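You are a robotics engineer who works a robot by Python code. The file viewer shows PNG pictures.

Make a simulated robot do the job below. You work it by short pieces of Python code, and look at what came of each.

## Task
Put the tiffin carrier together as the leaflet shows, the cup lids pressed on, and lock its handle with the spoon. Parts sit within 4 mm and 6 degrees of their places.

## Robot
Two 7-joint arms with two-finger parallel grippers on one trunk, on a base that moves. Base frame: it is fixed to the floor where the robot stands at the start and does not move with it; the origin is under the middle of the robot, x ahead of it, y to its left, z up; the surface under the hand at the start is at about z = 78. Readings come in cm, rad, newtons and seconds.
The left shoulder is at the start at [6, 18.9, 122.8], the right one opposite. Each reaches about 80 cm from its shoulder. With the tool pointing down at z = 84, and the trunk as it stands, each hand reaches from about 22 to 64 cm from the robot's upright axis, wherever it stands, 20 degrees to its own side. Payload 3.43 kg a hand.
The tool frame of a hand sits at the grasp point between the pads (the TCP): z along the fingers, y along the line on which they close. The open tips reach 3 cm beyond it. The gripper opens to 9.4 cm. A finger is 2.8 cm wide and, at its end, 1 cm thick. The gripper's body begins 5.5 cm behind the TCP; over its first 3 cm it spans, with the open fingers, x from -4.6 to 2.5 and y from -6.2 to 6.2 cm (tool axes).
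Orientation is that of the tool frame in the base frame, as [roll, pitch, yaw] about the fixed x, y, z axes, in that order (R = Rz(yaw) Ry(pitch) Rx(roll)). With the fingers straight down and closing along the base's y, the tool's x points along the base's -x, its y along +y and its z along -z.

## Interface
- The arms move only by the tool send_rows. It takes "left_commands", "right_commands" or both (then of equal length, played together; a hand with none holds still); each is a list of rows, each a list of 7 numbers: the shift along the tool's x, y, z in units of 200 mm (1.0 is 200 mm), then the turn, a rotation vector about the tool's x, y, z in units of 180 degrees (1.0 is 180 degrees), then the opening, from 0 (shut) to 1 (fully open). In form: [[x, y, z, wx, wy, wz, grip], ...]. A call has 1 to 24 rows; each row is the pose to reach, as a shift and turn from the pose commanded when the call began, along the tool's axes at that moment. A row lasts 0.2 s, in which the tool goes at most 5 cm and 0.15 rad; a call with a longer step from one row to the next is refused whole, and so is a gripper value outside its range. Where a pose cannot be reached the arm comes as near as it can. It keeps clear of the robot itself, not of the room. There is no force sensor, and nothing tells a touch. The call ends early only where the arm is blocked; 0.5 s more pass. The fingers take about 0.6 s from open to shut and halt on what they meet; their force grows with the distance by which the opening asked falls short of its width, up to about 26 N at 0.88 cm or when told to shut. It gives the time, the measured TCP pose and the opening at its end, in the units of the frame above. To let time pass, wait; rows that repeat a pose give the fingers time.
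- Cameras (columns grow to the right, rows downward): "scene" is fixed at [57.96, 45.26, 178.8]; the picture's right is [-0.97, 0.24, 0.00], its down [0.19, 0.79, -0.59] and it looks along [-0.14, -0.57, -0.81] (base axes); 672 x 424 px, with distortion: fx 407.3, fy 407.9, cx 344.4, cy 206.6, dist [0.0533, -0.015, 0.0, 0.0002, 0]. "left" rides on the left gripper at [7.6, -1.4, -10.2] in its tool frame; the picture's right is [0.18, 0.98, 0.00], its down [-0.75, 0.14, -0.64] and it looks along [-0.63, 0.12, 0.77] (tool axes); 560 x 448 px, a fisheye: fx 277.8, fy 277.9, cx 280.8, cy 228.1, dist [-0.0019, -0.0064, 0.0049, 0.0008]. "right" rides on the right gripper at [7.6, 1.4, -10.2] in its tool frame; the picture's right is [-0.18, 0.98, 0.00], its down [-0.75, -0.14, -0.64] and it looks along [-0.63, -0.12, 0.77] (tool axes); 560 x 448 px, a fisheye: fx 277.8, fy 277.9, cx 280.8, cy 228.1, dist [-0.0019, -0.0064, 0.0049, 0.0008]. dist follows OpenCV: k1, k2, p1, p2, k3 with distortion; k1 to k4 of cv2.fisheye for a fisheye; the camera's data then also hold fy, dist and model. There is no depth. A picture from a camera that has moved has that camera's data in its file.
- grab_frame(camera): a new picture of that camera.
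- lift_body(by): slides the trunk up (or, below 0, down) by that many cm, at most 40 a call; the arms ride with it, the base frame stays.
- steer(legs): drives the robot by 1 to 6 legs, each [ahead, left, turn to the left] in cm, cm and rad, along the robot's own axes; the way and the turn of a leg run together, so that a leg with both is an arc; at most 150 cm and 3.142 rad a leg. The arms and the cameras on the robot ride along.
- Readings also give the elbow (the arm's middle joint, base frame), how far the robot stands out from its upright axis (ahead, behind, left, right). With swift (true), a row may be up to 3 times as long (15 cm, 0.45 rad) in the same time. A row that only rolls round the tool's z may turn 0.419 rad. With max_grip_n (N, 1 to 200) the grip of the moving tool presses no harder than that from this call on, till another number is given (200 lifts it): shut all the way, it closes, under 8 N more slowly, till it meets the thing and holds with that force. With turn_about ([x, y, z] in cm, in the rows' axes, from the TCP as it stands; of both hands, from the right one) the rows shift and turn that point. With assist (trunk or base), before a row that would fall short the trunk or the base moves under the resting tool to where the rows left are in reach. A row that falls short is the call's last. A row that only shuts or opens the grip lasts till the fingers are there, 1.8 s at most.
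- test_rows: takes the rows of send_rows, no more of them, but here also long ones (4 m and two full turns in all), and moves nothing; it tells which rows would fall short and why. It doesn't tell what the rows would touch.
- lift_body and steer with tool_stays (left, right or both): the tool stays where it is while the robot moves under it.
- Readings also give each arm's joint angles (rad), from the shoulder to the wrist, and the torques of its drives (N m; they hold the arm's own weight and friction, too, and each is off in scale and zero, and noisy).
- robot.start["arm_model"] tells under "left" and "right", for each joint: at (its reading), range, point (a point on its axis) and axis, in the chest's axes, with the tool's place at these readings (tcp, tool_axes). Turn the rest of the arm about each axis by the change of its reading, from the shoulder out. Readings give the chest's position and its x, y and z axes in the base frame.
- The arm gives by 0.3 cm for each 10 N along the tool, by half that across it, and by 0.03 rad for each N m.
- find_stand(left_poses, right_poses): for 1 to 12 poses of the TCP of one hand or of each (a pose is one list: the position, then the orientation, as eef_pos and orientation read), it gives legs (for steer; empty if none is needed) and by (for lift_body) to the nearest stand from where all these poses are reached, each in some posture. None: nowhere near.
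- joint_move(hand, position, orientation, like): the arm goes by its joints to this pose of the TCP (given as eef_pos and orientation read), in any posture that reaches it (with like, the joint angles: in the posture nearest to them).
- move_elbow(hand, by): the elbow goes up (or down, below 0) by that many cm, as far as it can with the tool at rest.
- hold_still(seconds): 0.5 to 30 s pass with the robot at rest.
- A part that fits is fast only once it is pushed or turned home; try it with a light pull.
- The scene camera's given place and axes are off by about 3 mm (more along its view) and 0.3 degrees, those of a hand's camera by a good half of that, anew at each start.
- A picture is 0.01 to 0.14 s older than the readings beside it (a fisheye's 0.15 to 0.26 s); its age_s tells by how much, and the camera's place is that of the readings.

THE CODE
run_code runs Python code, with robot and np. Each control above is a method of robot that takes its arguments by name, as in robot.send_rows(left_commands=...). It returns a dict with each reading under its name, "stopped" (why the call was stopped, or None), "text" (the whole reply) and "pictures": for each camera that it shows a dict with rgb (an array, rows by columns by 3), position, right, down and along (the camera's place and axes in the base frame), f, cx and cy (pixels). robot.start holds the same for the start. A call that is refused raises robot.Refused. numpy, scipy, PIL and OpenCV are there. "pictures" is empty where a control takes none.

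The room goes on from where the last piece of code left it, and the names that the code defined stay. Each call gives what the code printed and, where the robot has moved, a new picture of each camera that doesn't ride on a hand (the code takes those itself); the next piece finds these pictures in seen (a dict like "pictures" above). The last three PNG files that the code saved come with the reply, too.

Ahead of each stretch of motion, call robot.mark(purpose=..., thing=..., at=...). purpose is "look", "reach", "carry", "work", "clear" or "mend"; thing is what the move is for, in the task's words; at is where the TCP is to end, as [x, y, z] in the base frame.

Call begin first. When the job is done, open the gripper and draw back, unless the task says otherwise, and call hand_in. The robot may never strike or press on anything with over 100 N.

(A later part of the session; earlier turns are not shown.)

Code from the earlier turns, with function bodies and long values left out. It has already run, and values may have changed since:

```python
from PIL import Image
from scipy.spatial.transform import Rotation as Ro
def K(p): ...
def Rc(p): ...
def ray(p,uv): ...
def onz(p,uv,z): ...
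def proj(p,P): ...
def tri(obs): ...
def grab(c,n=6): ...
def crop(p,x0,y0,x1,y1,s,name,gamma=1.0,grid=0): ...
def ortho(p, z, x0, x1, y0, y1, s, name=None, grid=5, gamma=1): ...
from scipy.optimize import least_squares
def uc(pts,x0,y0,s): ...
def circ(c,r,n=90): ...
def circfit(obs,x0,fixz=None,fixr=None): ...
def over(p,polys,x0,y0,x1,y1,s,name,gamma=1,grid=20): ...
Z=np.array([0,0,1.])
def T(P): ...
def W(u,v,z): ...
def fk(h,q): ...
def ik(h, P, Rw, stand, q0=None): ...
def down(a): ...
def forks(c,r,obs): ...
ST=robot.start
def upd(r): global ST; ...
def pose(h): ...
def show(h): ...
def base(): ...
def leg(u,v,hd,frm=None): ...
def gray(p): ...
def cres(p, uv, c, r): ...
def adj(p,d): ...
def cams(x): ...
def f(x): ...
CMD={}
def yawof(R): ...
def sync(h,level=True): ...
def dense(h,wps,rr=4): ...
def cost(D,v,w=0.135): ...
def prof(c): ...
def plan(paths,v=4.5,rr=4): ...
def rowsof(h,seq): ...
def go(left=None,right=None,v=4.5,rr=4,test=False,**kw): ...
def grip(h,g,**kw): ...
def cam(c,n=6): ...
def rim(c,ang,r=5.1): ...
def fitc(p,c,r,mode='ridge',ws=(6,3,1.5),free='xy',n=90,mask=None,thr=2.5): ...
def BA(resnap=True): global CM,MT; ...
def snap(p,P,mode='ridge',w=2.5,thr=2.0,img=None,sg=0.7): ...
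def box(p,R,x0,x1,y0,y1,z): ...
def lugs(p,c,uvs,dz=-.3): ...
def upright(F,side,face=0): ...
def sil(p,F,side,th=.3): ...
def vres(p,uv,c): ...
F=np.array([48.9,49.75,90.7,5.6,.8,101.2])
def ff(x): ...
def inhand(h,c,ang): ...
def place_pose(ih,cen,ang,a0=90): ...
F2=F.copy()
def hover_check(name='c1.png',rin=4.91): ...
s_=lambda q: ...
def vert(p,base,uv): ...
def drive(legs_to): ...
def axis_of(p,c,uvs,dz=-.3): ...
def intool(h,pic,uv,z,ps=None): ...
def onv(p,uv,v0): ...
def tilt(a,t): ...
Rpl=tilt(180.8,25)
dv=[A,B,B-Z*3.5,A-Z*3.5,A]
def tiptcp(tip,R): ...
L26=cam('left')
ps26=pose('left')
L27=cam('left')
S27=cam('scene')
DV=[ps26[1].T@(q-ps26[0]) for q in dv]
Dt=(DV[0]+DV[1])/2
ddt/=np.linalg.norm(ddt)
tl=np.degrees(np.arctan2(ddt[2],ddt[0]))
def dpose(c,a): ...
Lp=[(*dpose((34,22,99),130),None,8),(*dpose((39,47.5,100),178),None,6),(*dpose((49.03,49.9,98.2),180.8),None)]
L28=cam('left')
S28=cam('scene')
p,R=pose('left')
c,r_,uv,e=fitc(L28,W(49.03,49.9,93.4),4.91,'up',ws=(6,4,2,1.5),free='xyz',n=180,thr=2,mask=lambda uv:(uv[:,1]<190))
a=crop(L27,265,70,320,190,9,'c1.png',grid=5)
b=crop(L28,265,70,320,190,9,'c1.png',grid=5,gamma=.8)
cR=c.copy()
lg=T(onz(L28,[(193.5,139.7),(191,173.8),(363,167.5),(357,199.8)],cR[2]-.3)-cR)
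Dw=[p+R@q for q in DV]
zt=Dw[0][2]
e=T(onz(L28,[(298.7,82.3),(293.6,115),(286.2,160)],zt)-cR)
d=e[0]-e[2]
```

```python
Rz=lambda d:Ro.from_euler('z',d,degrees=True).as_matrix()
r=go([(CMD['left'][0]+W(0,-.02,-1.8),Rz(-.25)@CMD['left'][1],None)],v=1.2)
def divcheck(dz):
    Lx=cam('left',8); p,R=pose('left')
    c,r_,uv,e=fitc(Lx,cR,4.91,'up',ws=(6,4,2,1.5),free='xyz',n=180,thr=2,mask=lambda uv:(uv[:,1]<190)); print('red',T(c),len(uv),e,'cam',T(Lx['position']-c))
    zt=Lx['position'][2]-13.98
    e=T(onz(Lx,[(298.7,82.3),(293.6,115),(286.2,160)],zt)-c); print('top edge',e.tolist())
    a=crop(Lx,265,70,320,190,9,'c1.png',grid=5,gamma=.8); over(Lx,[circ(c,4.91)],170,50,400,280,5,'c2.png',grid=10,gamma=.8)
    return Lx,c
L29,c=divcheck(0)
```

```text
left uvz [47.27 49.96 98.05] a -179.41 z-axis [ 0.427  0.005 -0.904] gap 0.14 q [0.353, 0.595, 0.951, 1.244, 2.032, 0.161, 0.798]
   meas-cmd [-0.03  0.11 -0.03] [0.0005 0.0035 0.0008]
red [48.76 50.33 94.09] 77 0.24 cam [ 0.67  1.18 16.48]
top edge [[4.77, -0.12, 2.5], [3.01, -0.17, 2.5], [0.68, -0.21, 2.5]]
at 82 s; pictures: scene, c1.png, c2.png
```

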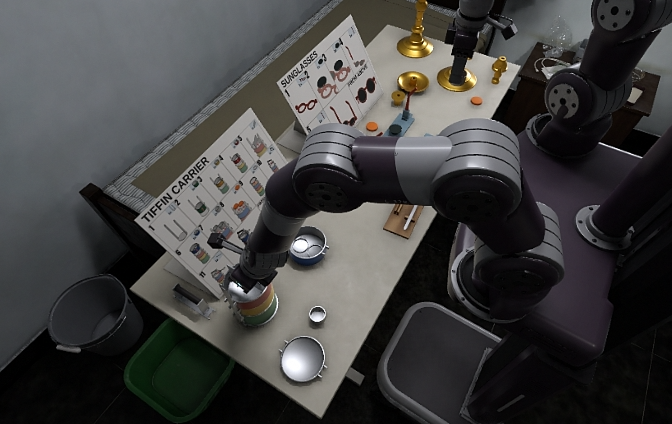

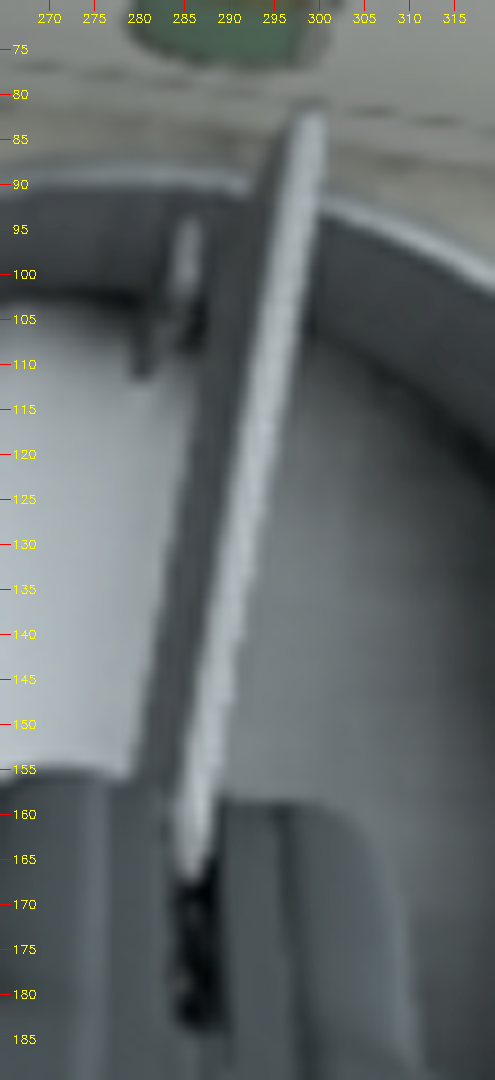

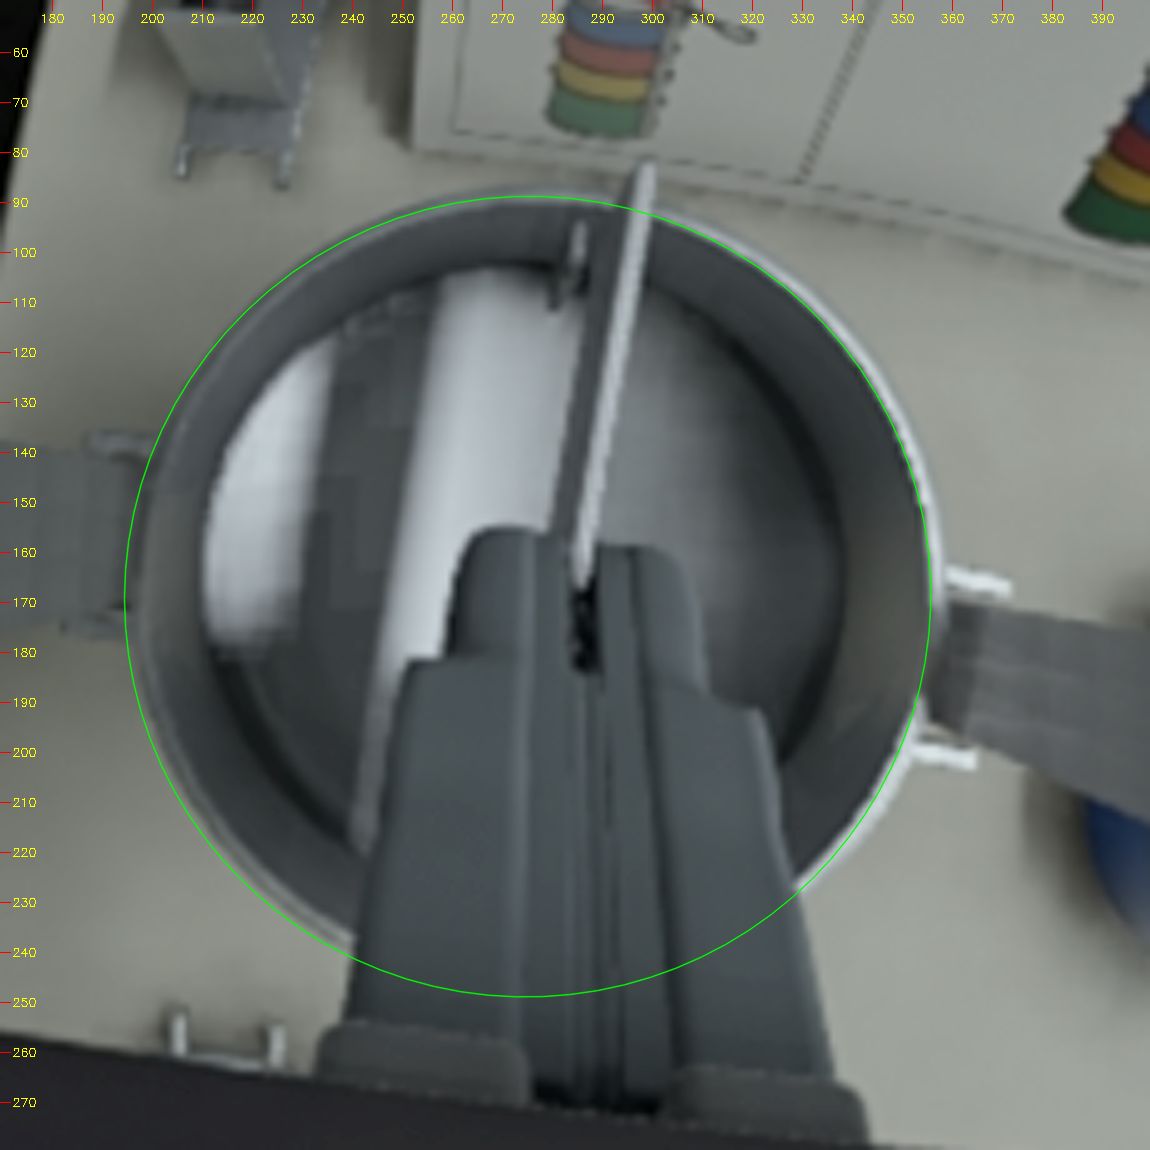

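```python
zc=L29['position'][2]-16.9
def rel(Lx,zc,rib,lug):
    lg=T(onz(Lx,lug,zc-.3)*10)/10; cen=lg.mean(0); d=(lg[0]+lg[1])-(lg[2]+lg[3])
    print('lug span',np.linalg.norm(d)/2,'axis',np.degrees(np.arctan2(d[1],d[0])),'cen',cen)
    print('rib',(T(onz(Lx,rib,zc-1)*10)/10-cen).round(2).tolist())
    e=T(onz(Lx,[(298.7,82.3),(293.6,115),(286.2,160)],Lx['position'][2]-13.98)*10)/10-cen; print('edge',e.round(2).tolist())
rel(L28,cR[2],[(284.4,100.3),(282.8,109.7)],[(193.5,139.7),(191,173.8),(363,167.5),(357,199.8)])
rel(L29,zc,[(285.7,94),(284.3,103.5)],[(187,137.3),(182,174.5),(371.3,166.8),(364.5,202)])
print(T(L29['position']),zc)
uv=snap(L29,circ(W(48.8,50.15,zc),4.91,120),'up',2.5,3); uv=uv[(uv[:,0]>235)&(uv[:,1]<230)]
s=least_squares(lambda x:cres(L29,uv,np.r_[x,zc],4.91),W(48.8,50.15,0)[:2],loss='cauchy',f_scale=.4); print(T(np.r_[s.x,zc]),np.median(np.abs(s.fun)))
print(T(onz(L29,[(298.7,82.3),(286.2,160)],L29['position'][2]-13.98)))
```

```text
lug span 11.96486063437431 axis 91.01046193125656 cen [48.828  50.2025 93.211 ]
rib [[4.89, 0.42, -0.7], [4.19, 0.4, -0.7]]
edge [[4.76, 0.18, 4.98], [3.0, 0.12, 4.98], [0.67, 0.07, 4.98]]
lug span 11.943471867509883 axis 90.89952068431997 cen [48.85225 50.1585  93.378  ]
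rib [[4.86, 0.37, -0.7], [4.21, 0.34, -0.7]]
edge [[4.68, 0.05, 3.22], [2.92, 0.0, 3.22], [0.59, -0.04, 3.22]]
[ 49.43  51.52 110.58] 93.67799214458717
[48.82 50.2  93.68] 0.1822396308429823
[[53.53 50.21 96.6 ]
 [49.44 50.12 96.6 ]]
at 82 s; pictures: none, as the robot has not moved
```

```python
r=go([(CMD['left'][0]+W(.05,0,-3.35),None,None)],v=1.0)
L30=cam('left',8);S30=cam('scene')
crop(L30,170,50,400,280,5,'c2.png',grid=10,gamma=.8); crop(L30,265,70,320,190,9,'c1.png',grid=5,gamma=.7)
print(ST['left_joint torques'])
```

```text
left uvz [47.35 49.96 94.8 ] a -179.41 z-axis [ 0.427  0.005 -0.904] gap 0.14 q [0.354, 0.667, 1.042, 1.091, 2.077, 0.166, 0.75]
   meas-cmd [-0.    0.11  0.07] [0.0005 0.0035 0.0008]
[0.61, -13.91, -8.94, -3.36, 0.07, 0.57, -0.06]
at 83 s; pictures: scene, c2.png, c1.png
```

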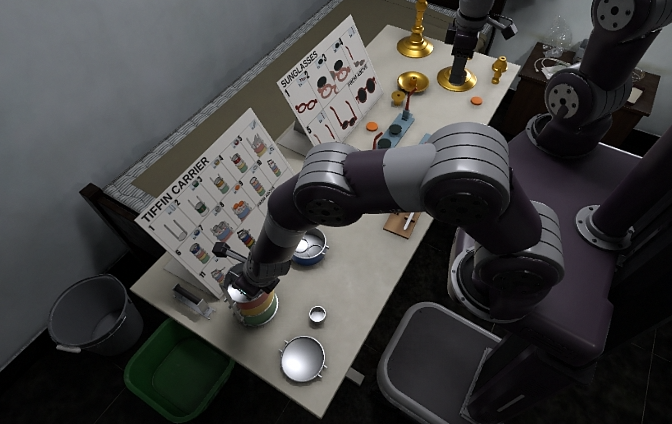

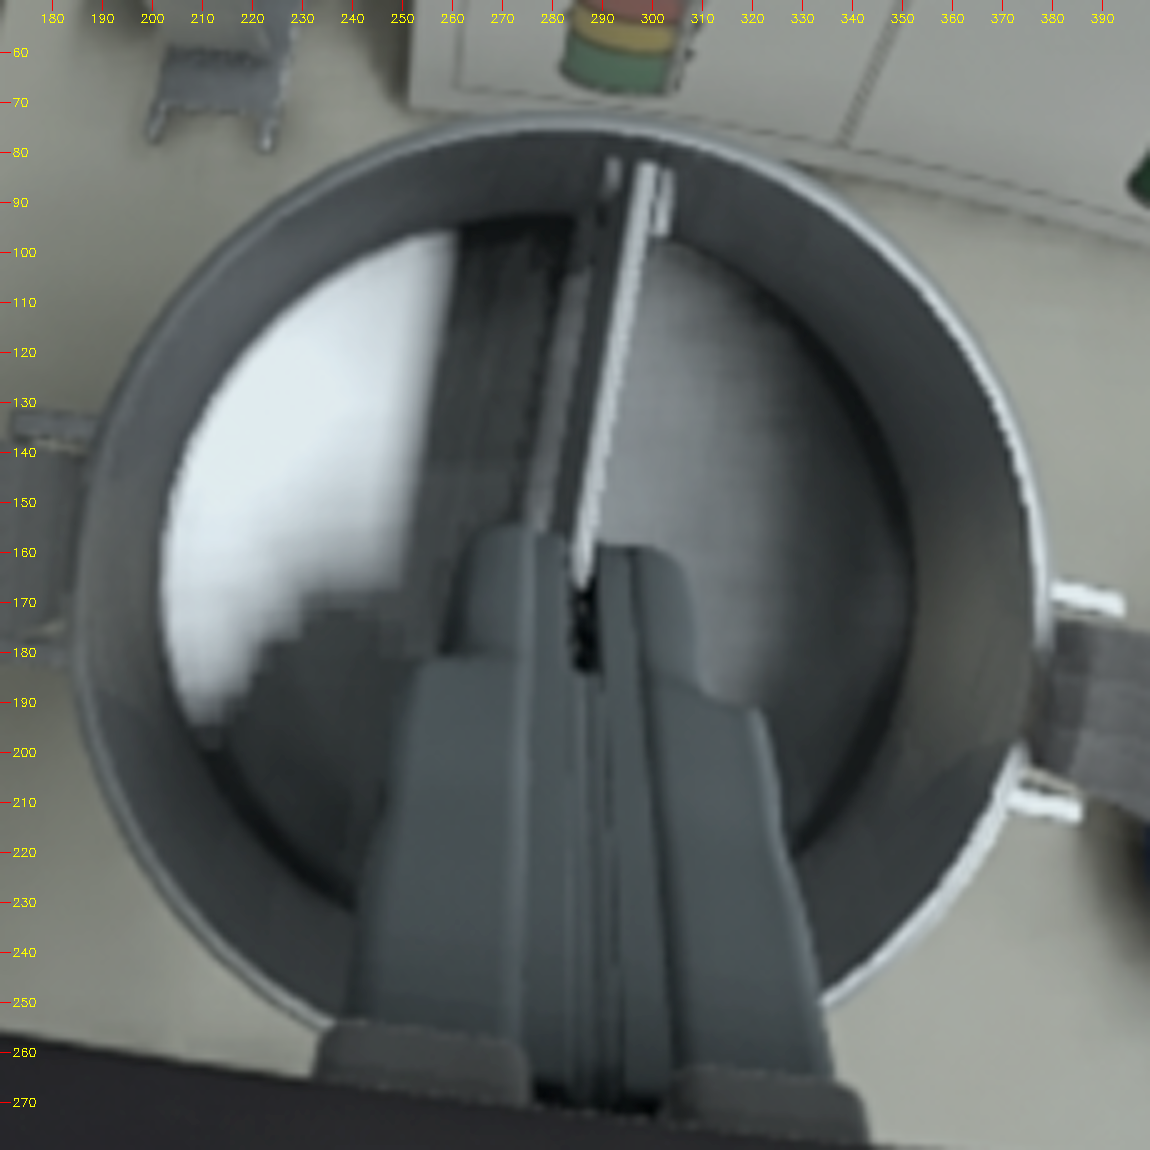

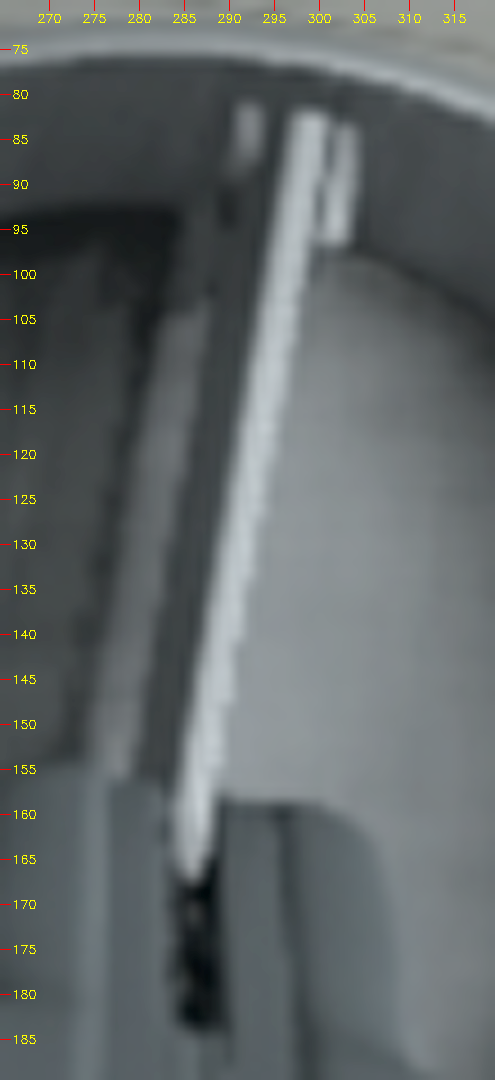

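```python
robot.mark(purpose='clear',thing='divider',at=W(42,48,104).tolist())
grip('left',.3)
L31=cam('left',8)
crop(L31,170,50,400,280,5,'c2.png',grid=10,gamma=.7)
c,r_,uv,e=fitc(L31,cR,4.91,'up',ws=(6,4,2,1.5),free='xyz',n=180,thr=2,mask=lambda uv:(uv[:,0]>235)); print('red',T(c),len(uv),e,'cam',T(L31['position']-c))
```

```text
left uvz [47.39 50.13 94.89] a -179.41 z-axis [ 0.427  0.005 -0.904] gap 2.81 q [0.354, 0.672, 1.03, 1.096, 2.072, 0.164, 0.756]
red [48.92 50.36 93.48] 92 0.1 cam [ 0.56  1.37 13.72]
at 84 s; pictures: scene, c2.png
```

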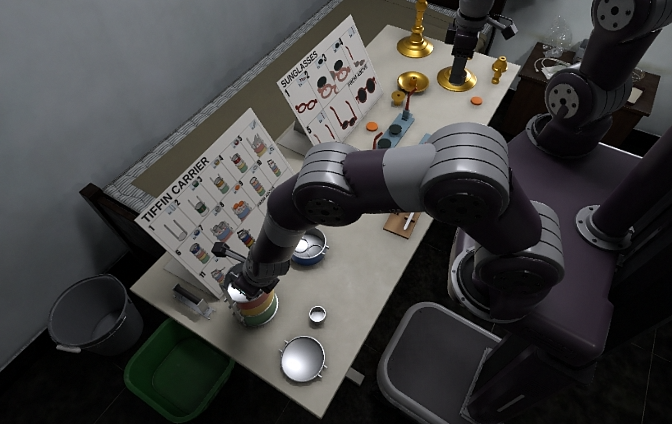

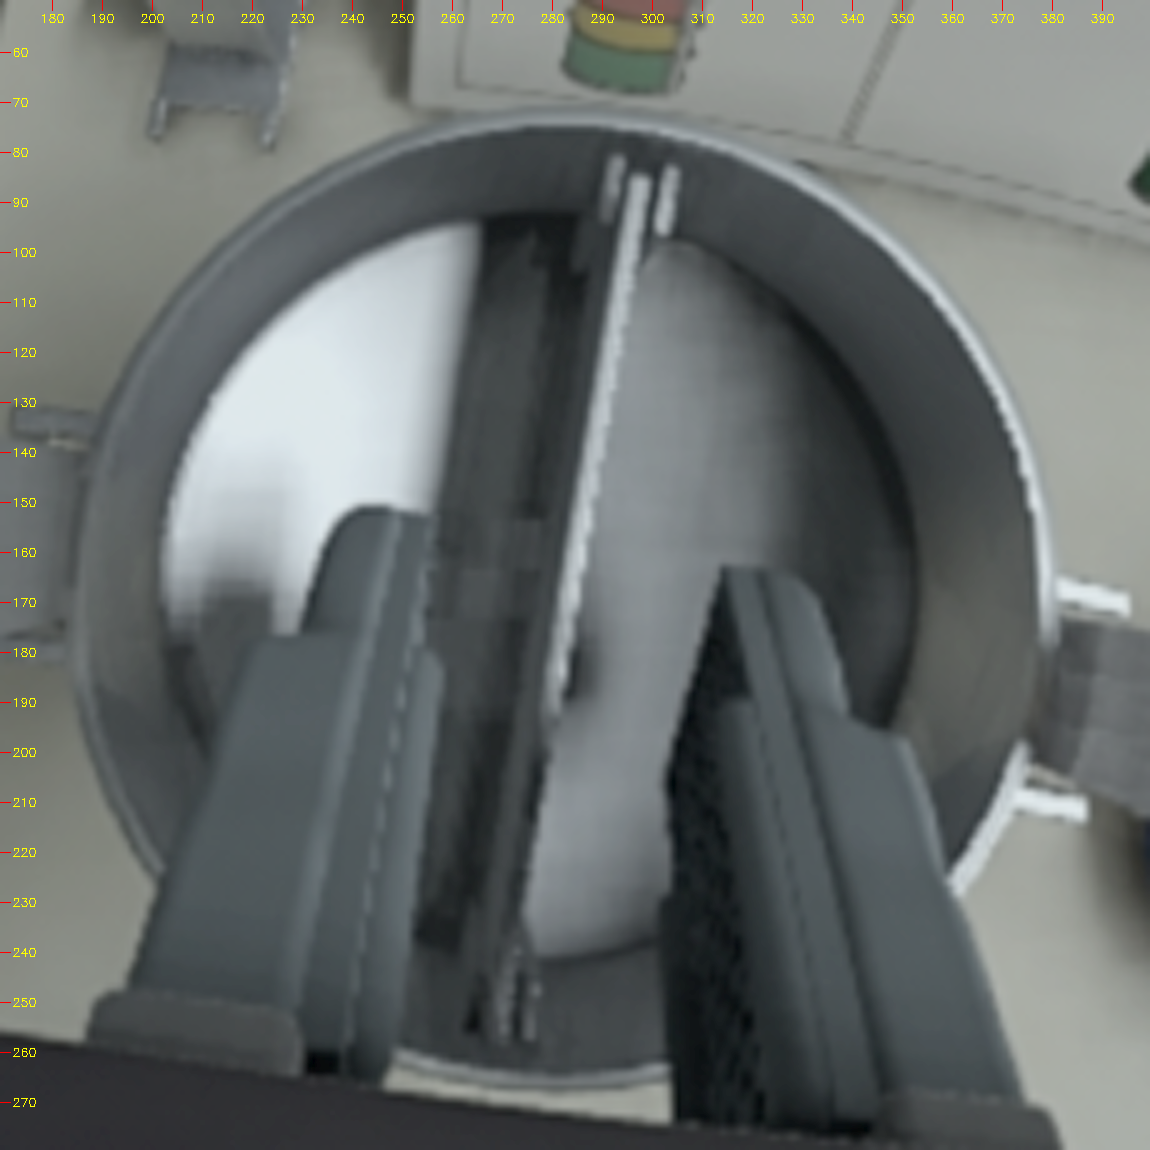

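```python
def cost(D,v,w=0.145):
    X,R,G=D; return np.r_[0,np.cumsum(np.maximum(np.maximum(np.linalg.norm(np.diff(X,axis=0),axis=1)/v,(R[:-1].inv()*R[1:]).magnitude()/w),np.abs(np.diff(G))/.35)+1e-7)]
g=rim((47.28,29.27),97.3,4.92)
Lp=[(CMD['left'][0]+W(-1.5,0,5.5),None,None,2.5),(W(40,46,102),tilt(145,8),None,4),(W(43,36,98),down(55),None,4),(W(*g,88.7),down(7.3),None)]
go(Lp,test=True)
robot.mark(purpose='reach',thing='blue tin',at=W(*g,83.2).tolist())
r=go(Lp)
L32=cam('left');S32=cam('scene')
c,r_,uv,e=fitc(L32,W(47.28,29.27,82.85),4.91,'up',ws=(5,3,1.5),free='xy',mask=lambda uv:uv[:,1]<125); print(T(c),len(uv),e)
over(L32,[circ(c,4.91)],110,20,350,230,5,'c1.png',grid=10,gamma=.8)
over(S32,[upright(F,-1),upright(F,1),circ(W(49,49.75,78.15),5.43)],200,230,300,335,9,'c2.png')
```

```text
24 every row is in reach
left uvz [46.49 34.21 88.73] a 7.31 z-axis [-0.001  0.002 -1.   ] gap 2.81 q [-0.065, 1.4, -0.084, 1.52, -0.01, 0.305, 0.204]
   meas-cmd [-0.16  0.06  0.03] [0.0024 0.0013 0.0001]
[47.25 29.29 82.85] 29 0.1
at 90 s; pictures: scene, c1.png, c2.png
```

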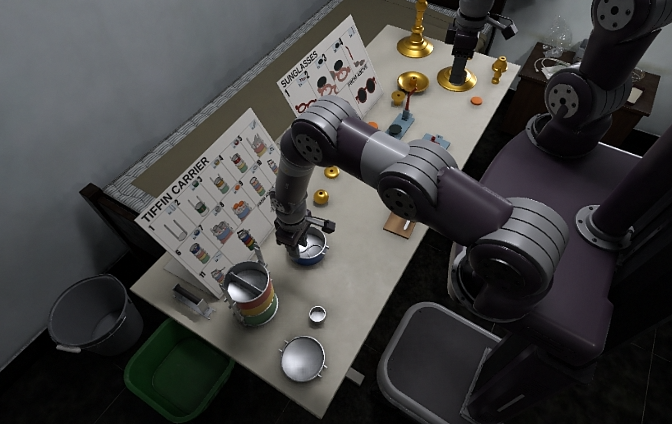

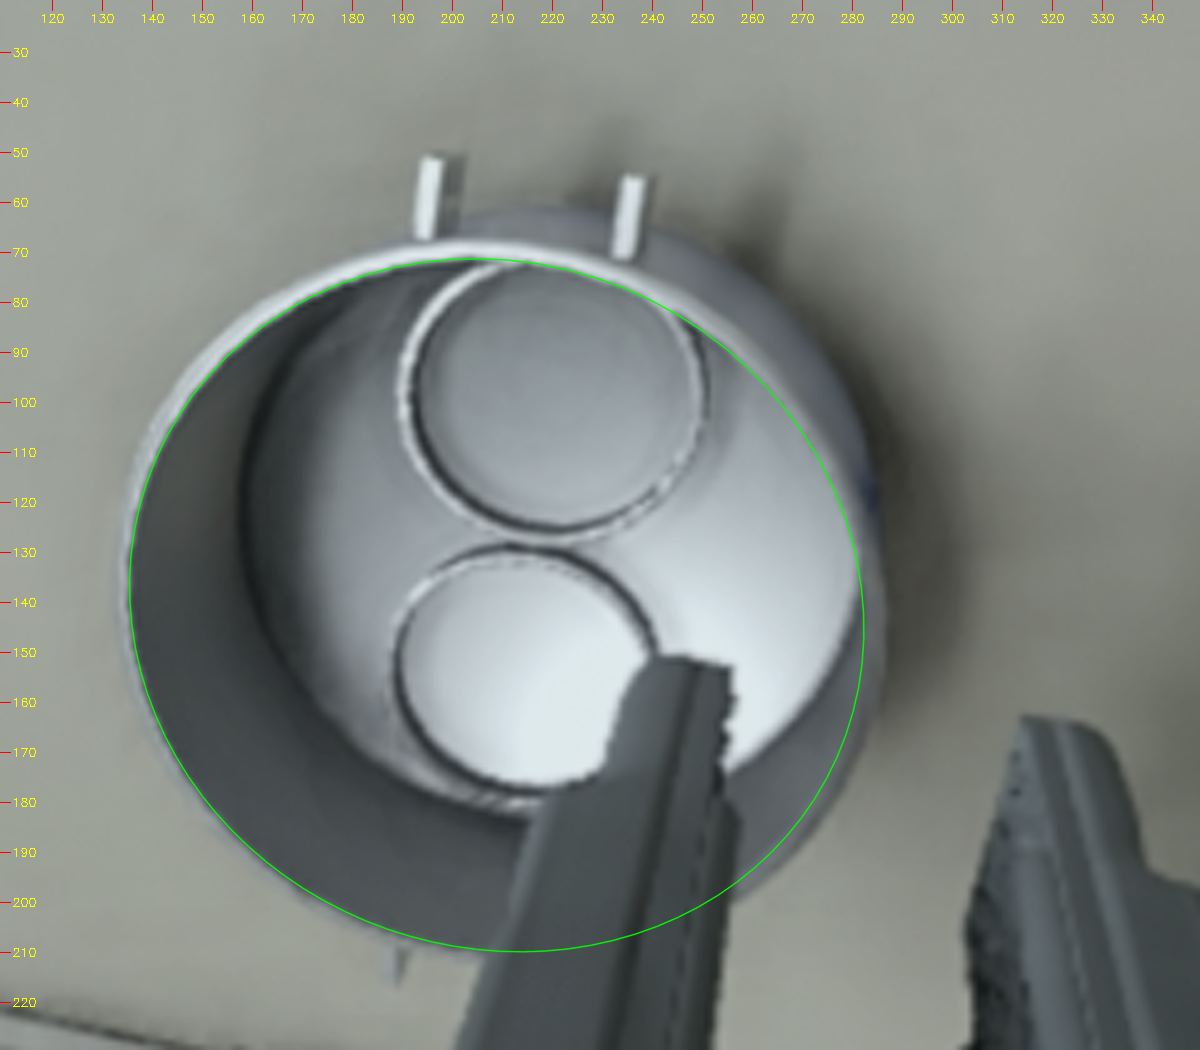

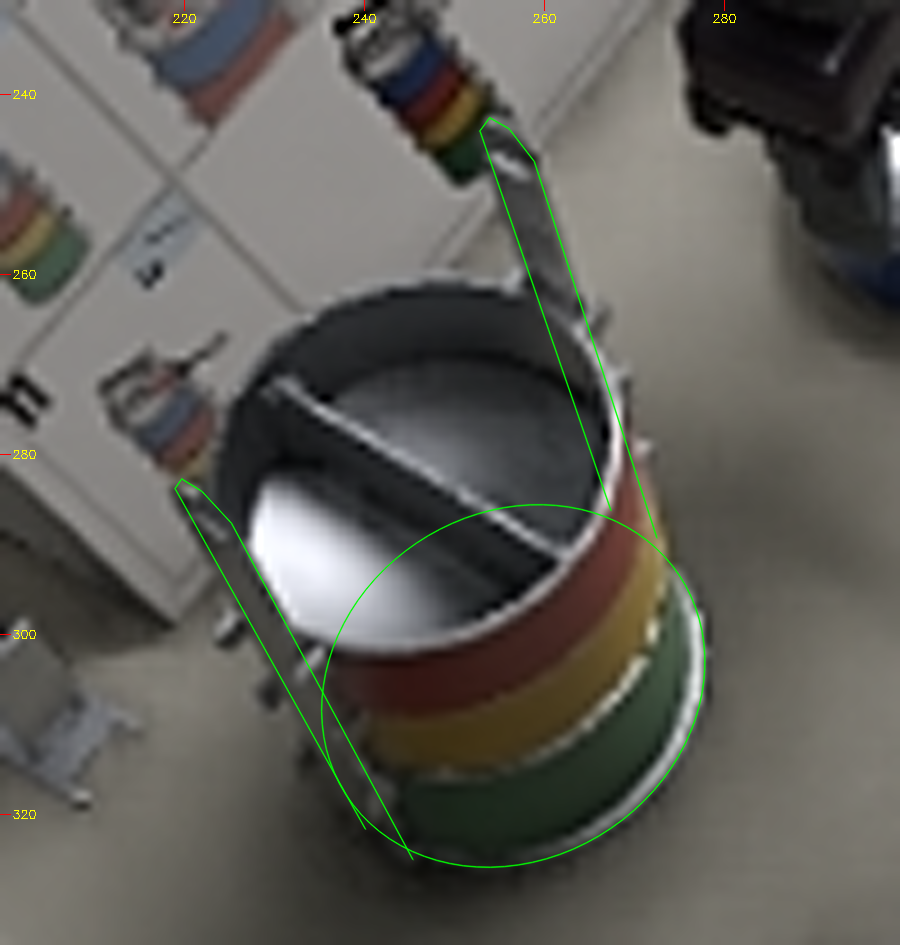

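```python
ph=axis_of(L32,c,[(195.7,51),(236,55),(194,67.5),(233.7,71)])%360; print(ph); assert 180<ph<195
cB0=c.copy()
g=rim(T(c),ph-90,4.92); sync('left',False)
r=go([(W(*g,83.25),down(ph-180),None)],v=2.5)
if not r['stopped']: grip('left',0)
L33=cam('left')
c2,r_,uv,e=fitc(L33,c,4.91,'up',ws=(6,4,2,1.5),free='xyz',n=180,mask=lambda uv:uv[:,1]<165); print(T(c2),len(uv),e)
over(L33,[circ(c2,4.91)],70,30,320,280,4,'c1.png',grid=10)
```

```text
[[-5.86, -1.86], [-6.11, 0.49], [-4.85, -1.73], [-5.14, 0.61]]
186.47194010931022
left uvz [46.87 34.38 83.43] a 6.96 z-axis [-0.001 -0.004 -1.   ] gap 2.81 q [-0.058, 1.574, -0.082, 1.337, 0.012, 0.312, 0.169]
   meas-cmd [0.17 0.2  0.18] [-0.0037  0.0006  0.0086]
left uvz [46.83 34.34 83.41] a 6.51 z-axis [ 0.001  0.002 -1.   ] gap 0.41 q [-0.061, 1.571, -0.079, 1.342, -0.002, 0.304, 0.18]
[47.12 29.29 82.9 ] 62 0.1
at 92 s; pictures: scene, c1.png
```

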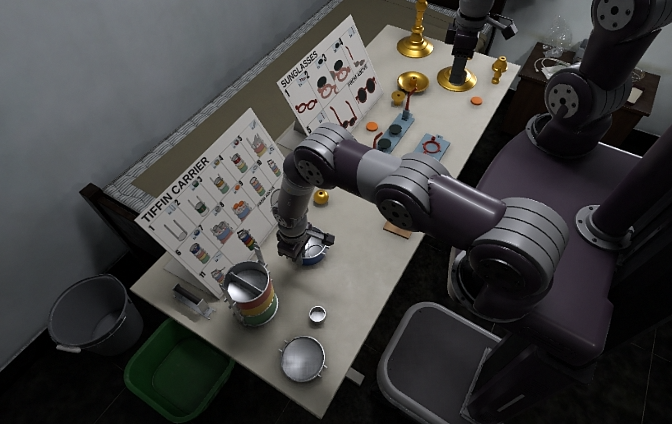

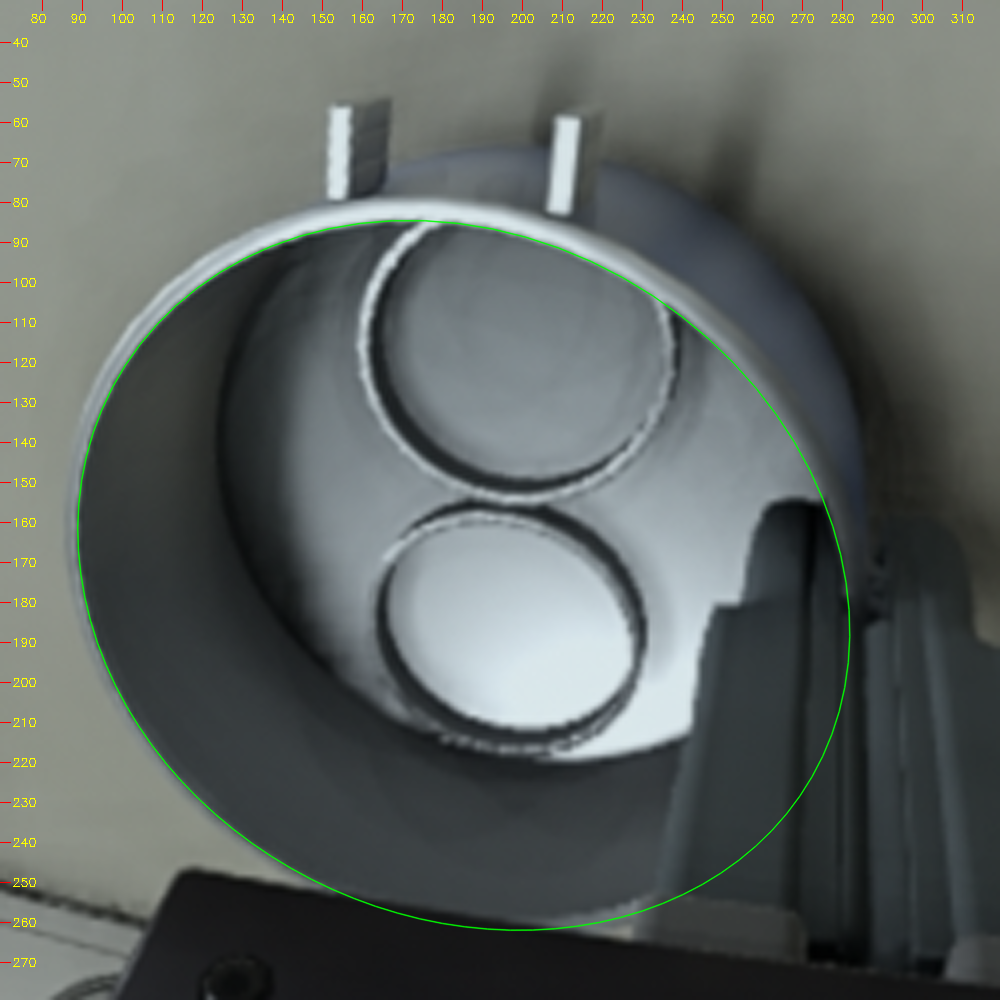

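```python
LUGB=[(154.3,56),(211.5,58.7),(153.5,79),(208.8,82.8)]
fa=axis_of(L33,c2,LUGB); IH=inhand('left',c2,fa); print(fa,IH)
r1=uc([(430,226),(375,290),(364,350),(400,440),(460,486),(520,499),(590,480),(655,420),(675,350),(665,305)],70,30,4)
r2=uc([(490,517),(420,532),(380,590),(400,690),(450,735),(530,749),(600,725),(640,660),(620,590),(560,535)],70,30,4)
for z in (-3.6,-3.85):
  for rr in (r1,r2):
    x,e=circfit([(L33,rr)],list(onz(L33,rr.mean(0),c2[2]+z))+[2.2],fixz=c2[2]+z); print(z,T(x[:3]-c2),x[3],e)
P,R=place_pose(IH,W(49.03,49.92,102.4+4.9),F[2]); print(T(P),yawof(R))
robot.mark(purpose='carry',thing='blue tin',at=W(*T(P)[:2],98.2).tolist())
sync('left',False); p0=T(CMD['left'][0])
Lp=[(W(p0[0],p0[1]-.3,91),down(10),None,4),(W(44,33,T(P)[2]+.5),down(68),None,6),(P,R,None)]
go(Lp,test=True)
r=go(Lp)
L34=cam('left'); p,R=pose('left'); c,r_,uv,e=fitc(L34,p+R@IH[0],4.91,'up',ws=(6,4,2,1.5),free='xyz',n=180,mask=lambda uv:uv[:,1]<165); print('tin',T(c),len(uv),e,(R.T@(c-p)).round(2))
print(axis_of(L34,c,LUGB))
over(L34,[circ(c,4.91),upright(F2,-1)],140,25,280,110,9,'c1.png',grid=5)
```

```text
[[-5.85, -1.82], [-6.1, 0.53], [-4.89, -1.71], [-5.12, 0.63]]
-173.8449484361933 (array([ 0.28711043, -5.05763207,  0.49807943]), array([ 9.99980857e-01,  6.10778758e-03, -9.90254861e-04]))
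-3.6 [-2.29 -0.23 -3.6 ] 2.16 0.48
-3.6 [ 2.33  0.26 -3.6 ] 2.15 0.43
-3.85 [-2.2  -0.28 -3.85] 2.2 0.48
-3.85 [ 2.5   0.21 -3.85] 2.19 0.43
[ 43.97  50.1  107.8 ] 91.18126962542351
14 every row is in reach
left uvz [ 43.91  50.32 107.7 ] a 91.43 z-axis [-0.005 -0.    -1.   ] gap 0.41 q [0.316, 0.864, -0.063, 1.806, 0.0, 0.538, 1.285]
   meas-cmd [-0.06  0.22 -0.1 ] [-0.0001  0.0046  0.0043]
tin [ 48.83  50.24 107.16] 73 0.1 [ 0.2  -4.91  0.51]
[[1.33, -5.94], [-1.03, -5.98], [1.3, -4.97], [-1.05, -5.0]]
-88.58945708426698
at 95 s; pictures: scene, c1.png
```

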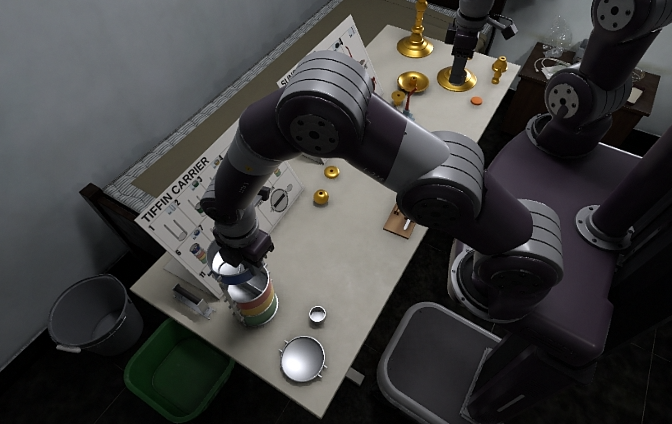

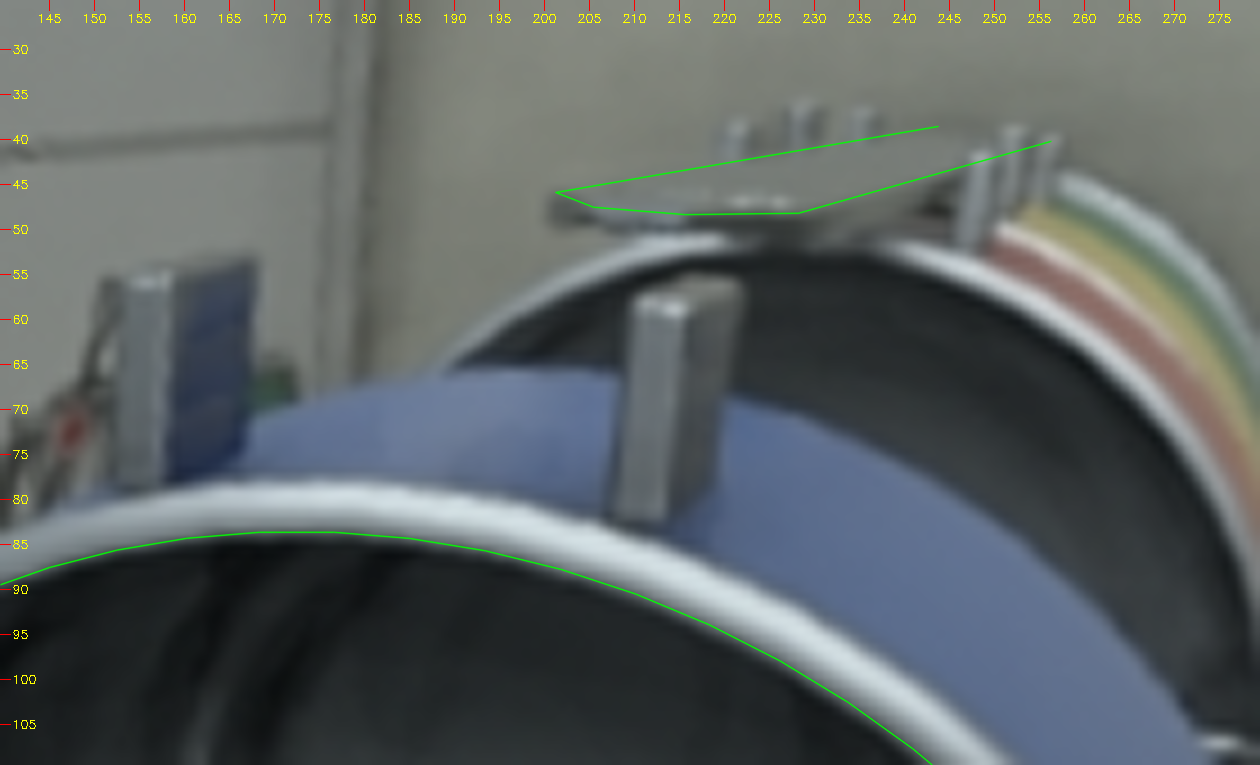

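```python
P=CMD['left'][0]+W(.2,-.15,0); P1=P.copy(); P1[2]=106.6; P[2]=99.4
r=go([(P1,Rz(-.35)@CMD['left'][1],None,.5),(P,None,None)],v=2.0)
L35=cam('left'); p,R=pose('left'); c,r_,uv,e=fitc(L35,p+R@IH[0],4.91,'up',ws=(4,2,1.5),free='xy',n=180,mask=lambda uv:(uv[:,1]<165)&((uv[:,0]>215)|(uv[:,0]<115))); print('tin',T(c),len(uv),e,(R.T@(c-p)).round(2))
over(L35,[circ(c,4.91),upright(F2,-1),circ(W(49.08,49.9,93.45),5.15)],130,30,300,140,8,'c1.png',grid=5)
```

```text
left uvz [44.1  49.98 99.15] a 90.86 z-axis [ 0.003 -0.004 -1.   ] gap 0.41 q [0.311, 1.047, 0.007, 1.705, 0.014, 0.377, 1.265]
   meas-cmd [-0.07  0.03 -0.25] [-0.004  -0.0027  0.0004]
tin [49.15 49.84 98.67] 25 0.37 [ 0.21 -5.05  0.5 ]
at 97 s; pictures: scene, c1.png
```

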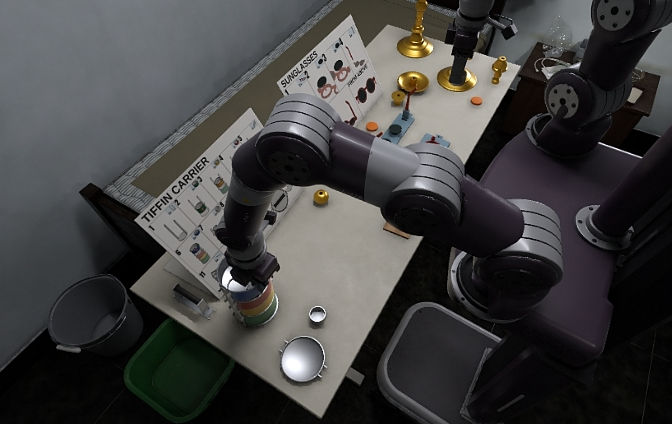

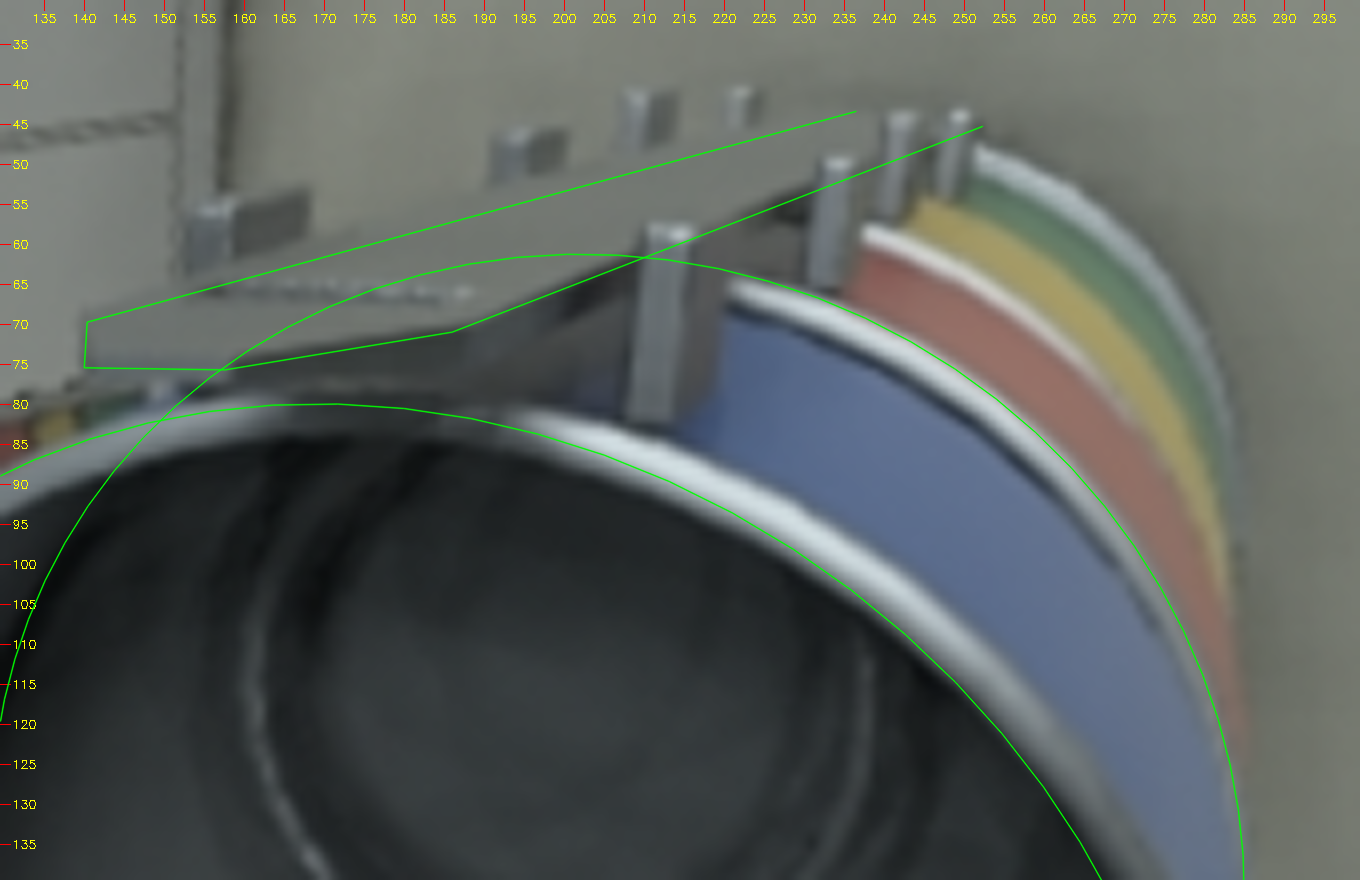

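```python
def viacam(Pw,p0,p1): return p1['position']+Rc(p1)@(Rc(p0).T@(Pw-p0['position']))
cb=viacam(W(48.83,50.24,107.16),L34,L35); print('blue',T(cb))
uv=snap(L35,circ(W(49.08,49.92,93.45),5.03,240),'ridge',2,2); uv=uv[(uv[:,0]>223)&(uv[:,0]<277)&(uv[:,1]<112)]
s=least_squares(lambda x:cres(L35,uv,np.r_[x,93.45],5.03),W(49.08,49.92,0)[:2],loss='cauchy',f_scale=.4); cr=np.r_[s.x,93.45]; print('red',T(cr),len(uv),np.median(np.abs(s.fun)))
d=cr-cb; d[2]=0; print(T(d))
if np.linalg.norm(d)<.2:
    P=CMD['left'][0]+d*.6; P[2]=98.3
    r=go([(P,None,None)],v=1)
    L36=cam('left'); crop(L36,70,30,320,280,4,'c1.png',grid=10)
```

```text
blue [48.97 49.97 98.67]
red [49.   49.89 93.45] 31 0.06697467565133398
[ 0.03 -0.08  0.  ]
left uvz [44.01 50.01 98.15] a 90.86 z-axis [ 0.003 -0.004 -1.   ] gap 0.41 q [0.311, 1.075, 0.014, 1.686, 0.014, 0.365, 1.265]
   meas-cmd [-0.17  0.1  -0.15] [-0.004  -0.0027  0.0004]
at 98 s; pictures: scene, c1.png
```

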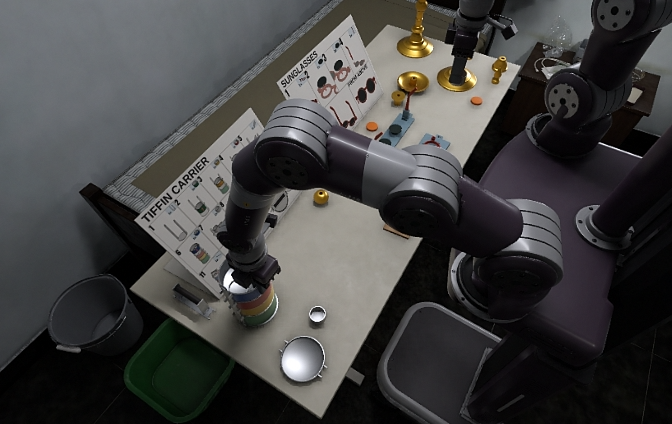

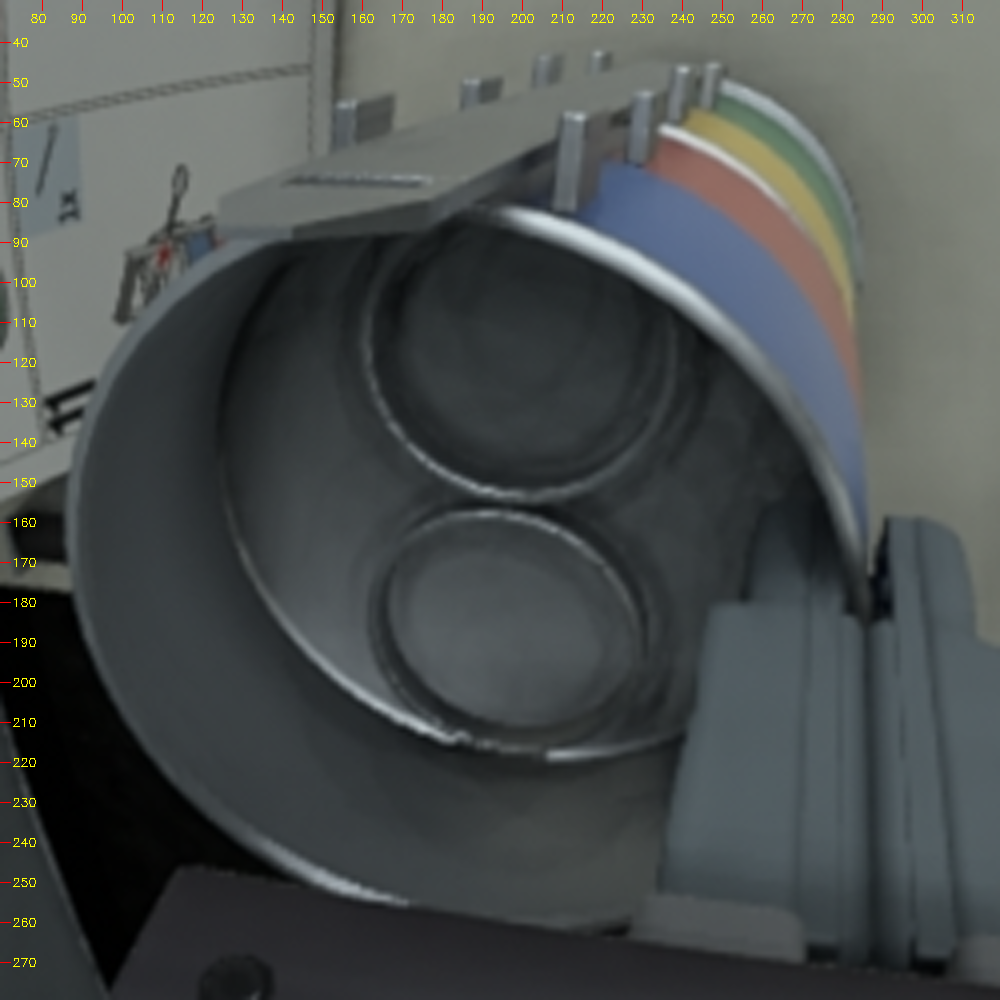

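```python
robot.mark(purpose='clear',thing='blue tin',at=W(42,49,103).tolist())
grip('left',.3)
L37=cam('left')
Rr=down(90.8); Pc=W(33.75,44.17,88)+Rr[:,0]*.7
robot.mark(purpose='reach',thing='first cup',at=(Pc-Z*5.4).tolist())
r=go([(CMD['left'][0]+Z*5.5,None,None,2),(W(35.5,47,103),None,.45,4),(W(33.75,43.6,95),None,.58,3),(Pc,Rr,None)])
L38=cam('left');S38=cam('scene')
c,r_,uv,e=fitc(L38,W(33.75,44.17,81),1.77,'up',ws=(5,2,1.5),free='xy',n=48); print(T(c),r_,len(uv),e)
p,R=pose('left'); print(R.T@(c-p))
over(L38,[circ(c,r_)],180,60,400,280,5,'c1.png',grid=10)
over(S38,[upright(F,-1),upright(F,1),circ(W(F[0],F[1],97.65),4.91)],200,230,300,335,9,'c2.png')
crop(L37,70,30,320,280,4,'c3.png',grid=10)
```

```text
left uvz [44.04 49.96 98.16] a 90.86 z-axis [ 0.001 -0.004 -1.   ] gap 2.82 q [0.309, 1.075, 0.014, 1.684, 0.014, 0.367, 1.267]
left uvz [33.66 43.5  87.81] a 90.8 z-axis [-0.001 -0.    -1.   ] gap 5.4 q [0.206, 1.169, 0.269, 1.827, 0.0, -0.124, 1.384]
   meas-cmd [-0.1   0.03 -0.19] [-0.      0.0006 -0.    ]
[34.09 43.91 81.  ] 1.77 28 0.37
[-0.40181999 -0.4340728   6.80974394]
at 100 s; pictures: scene, c1.png, c2.png, c3.png
```

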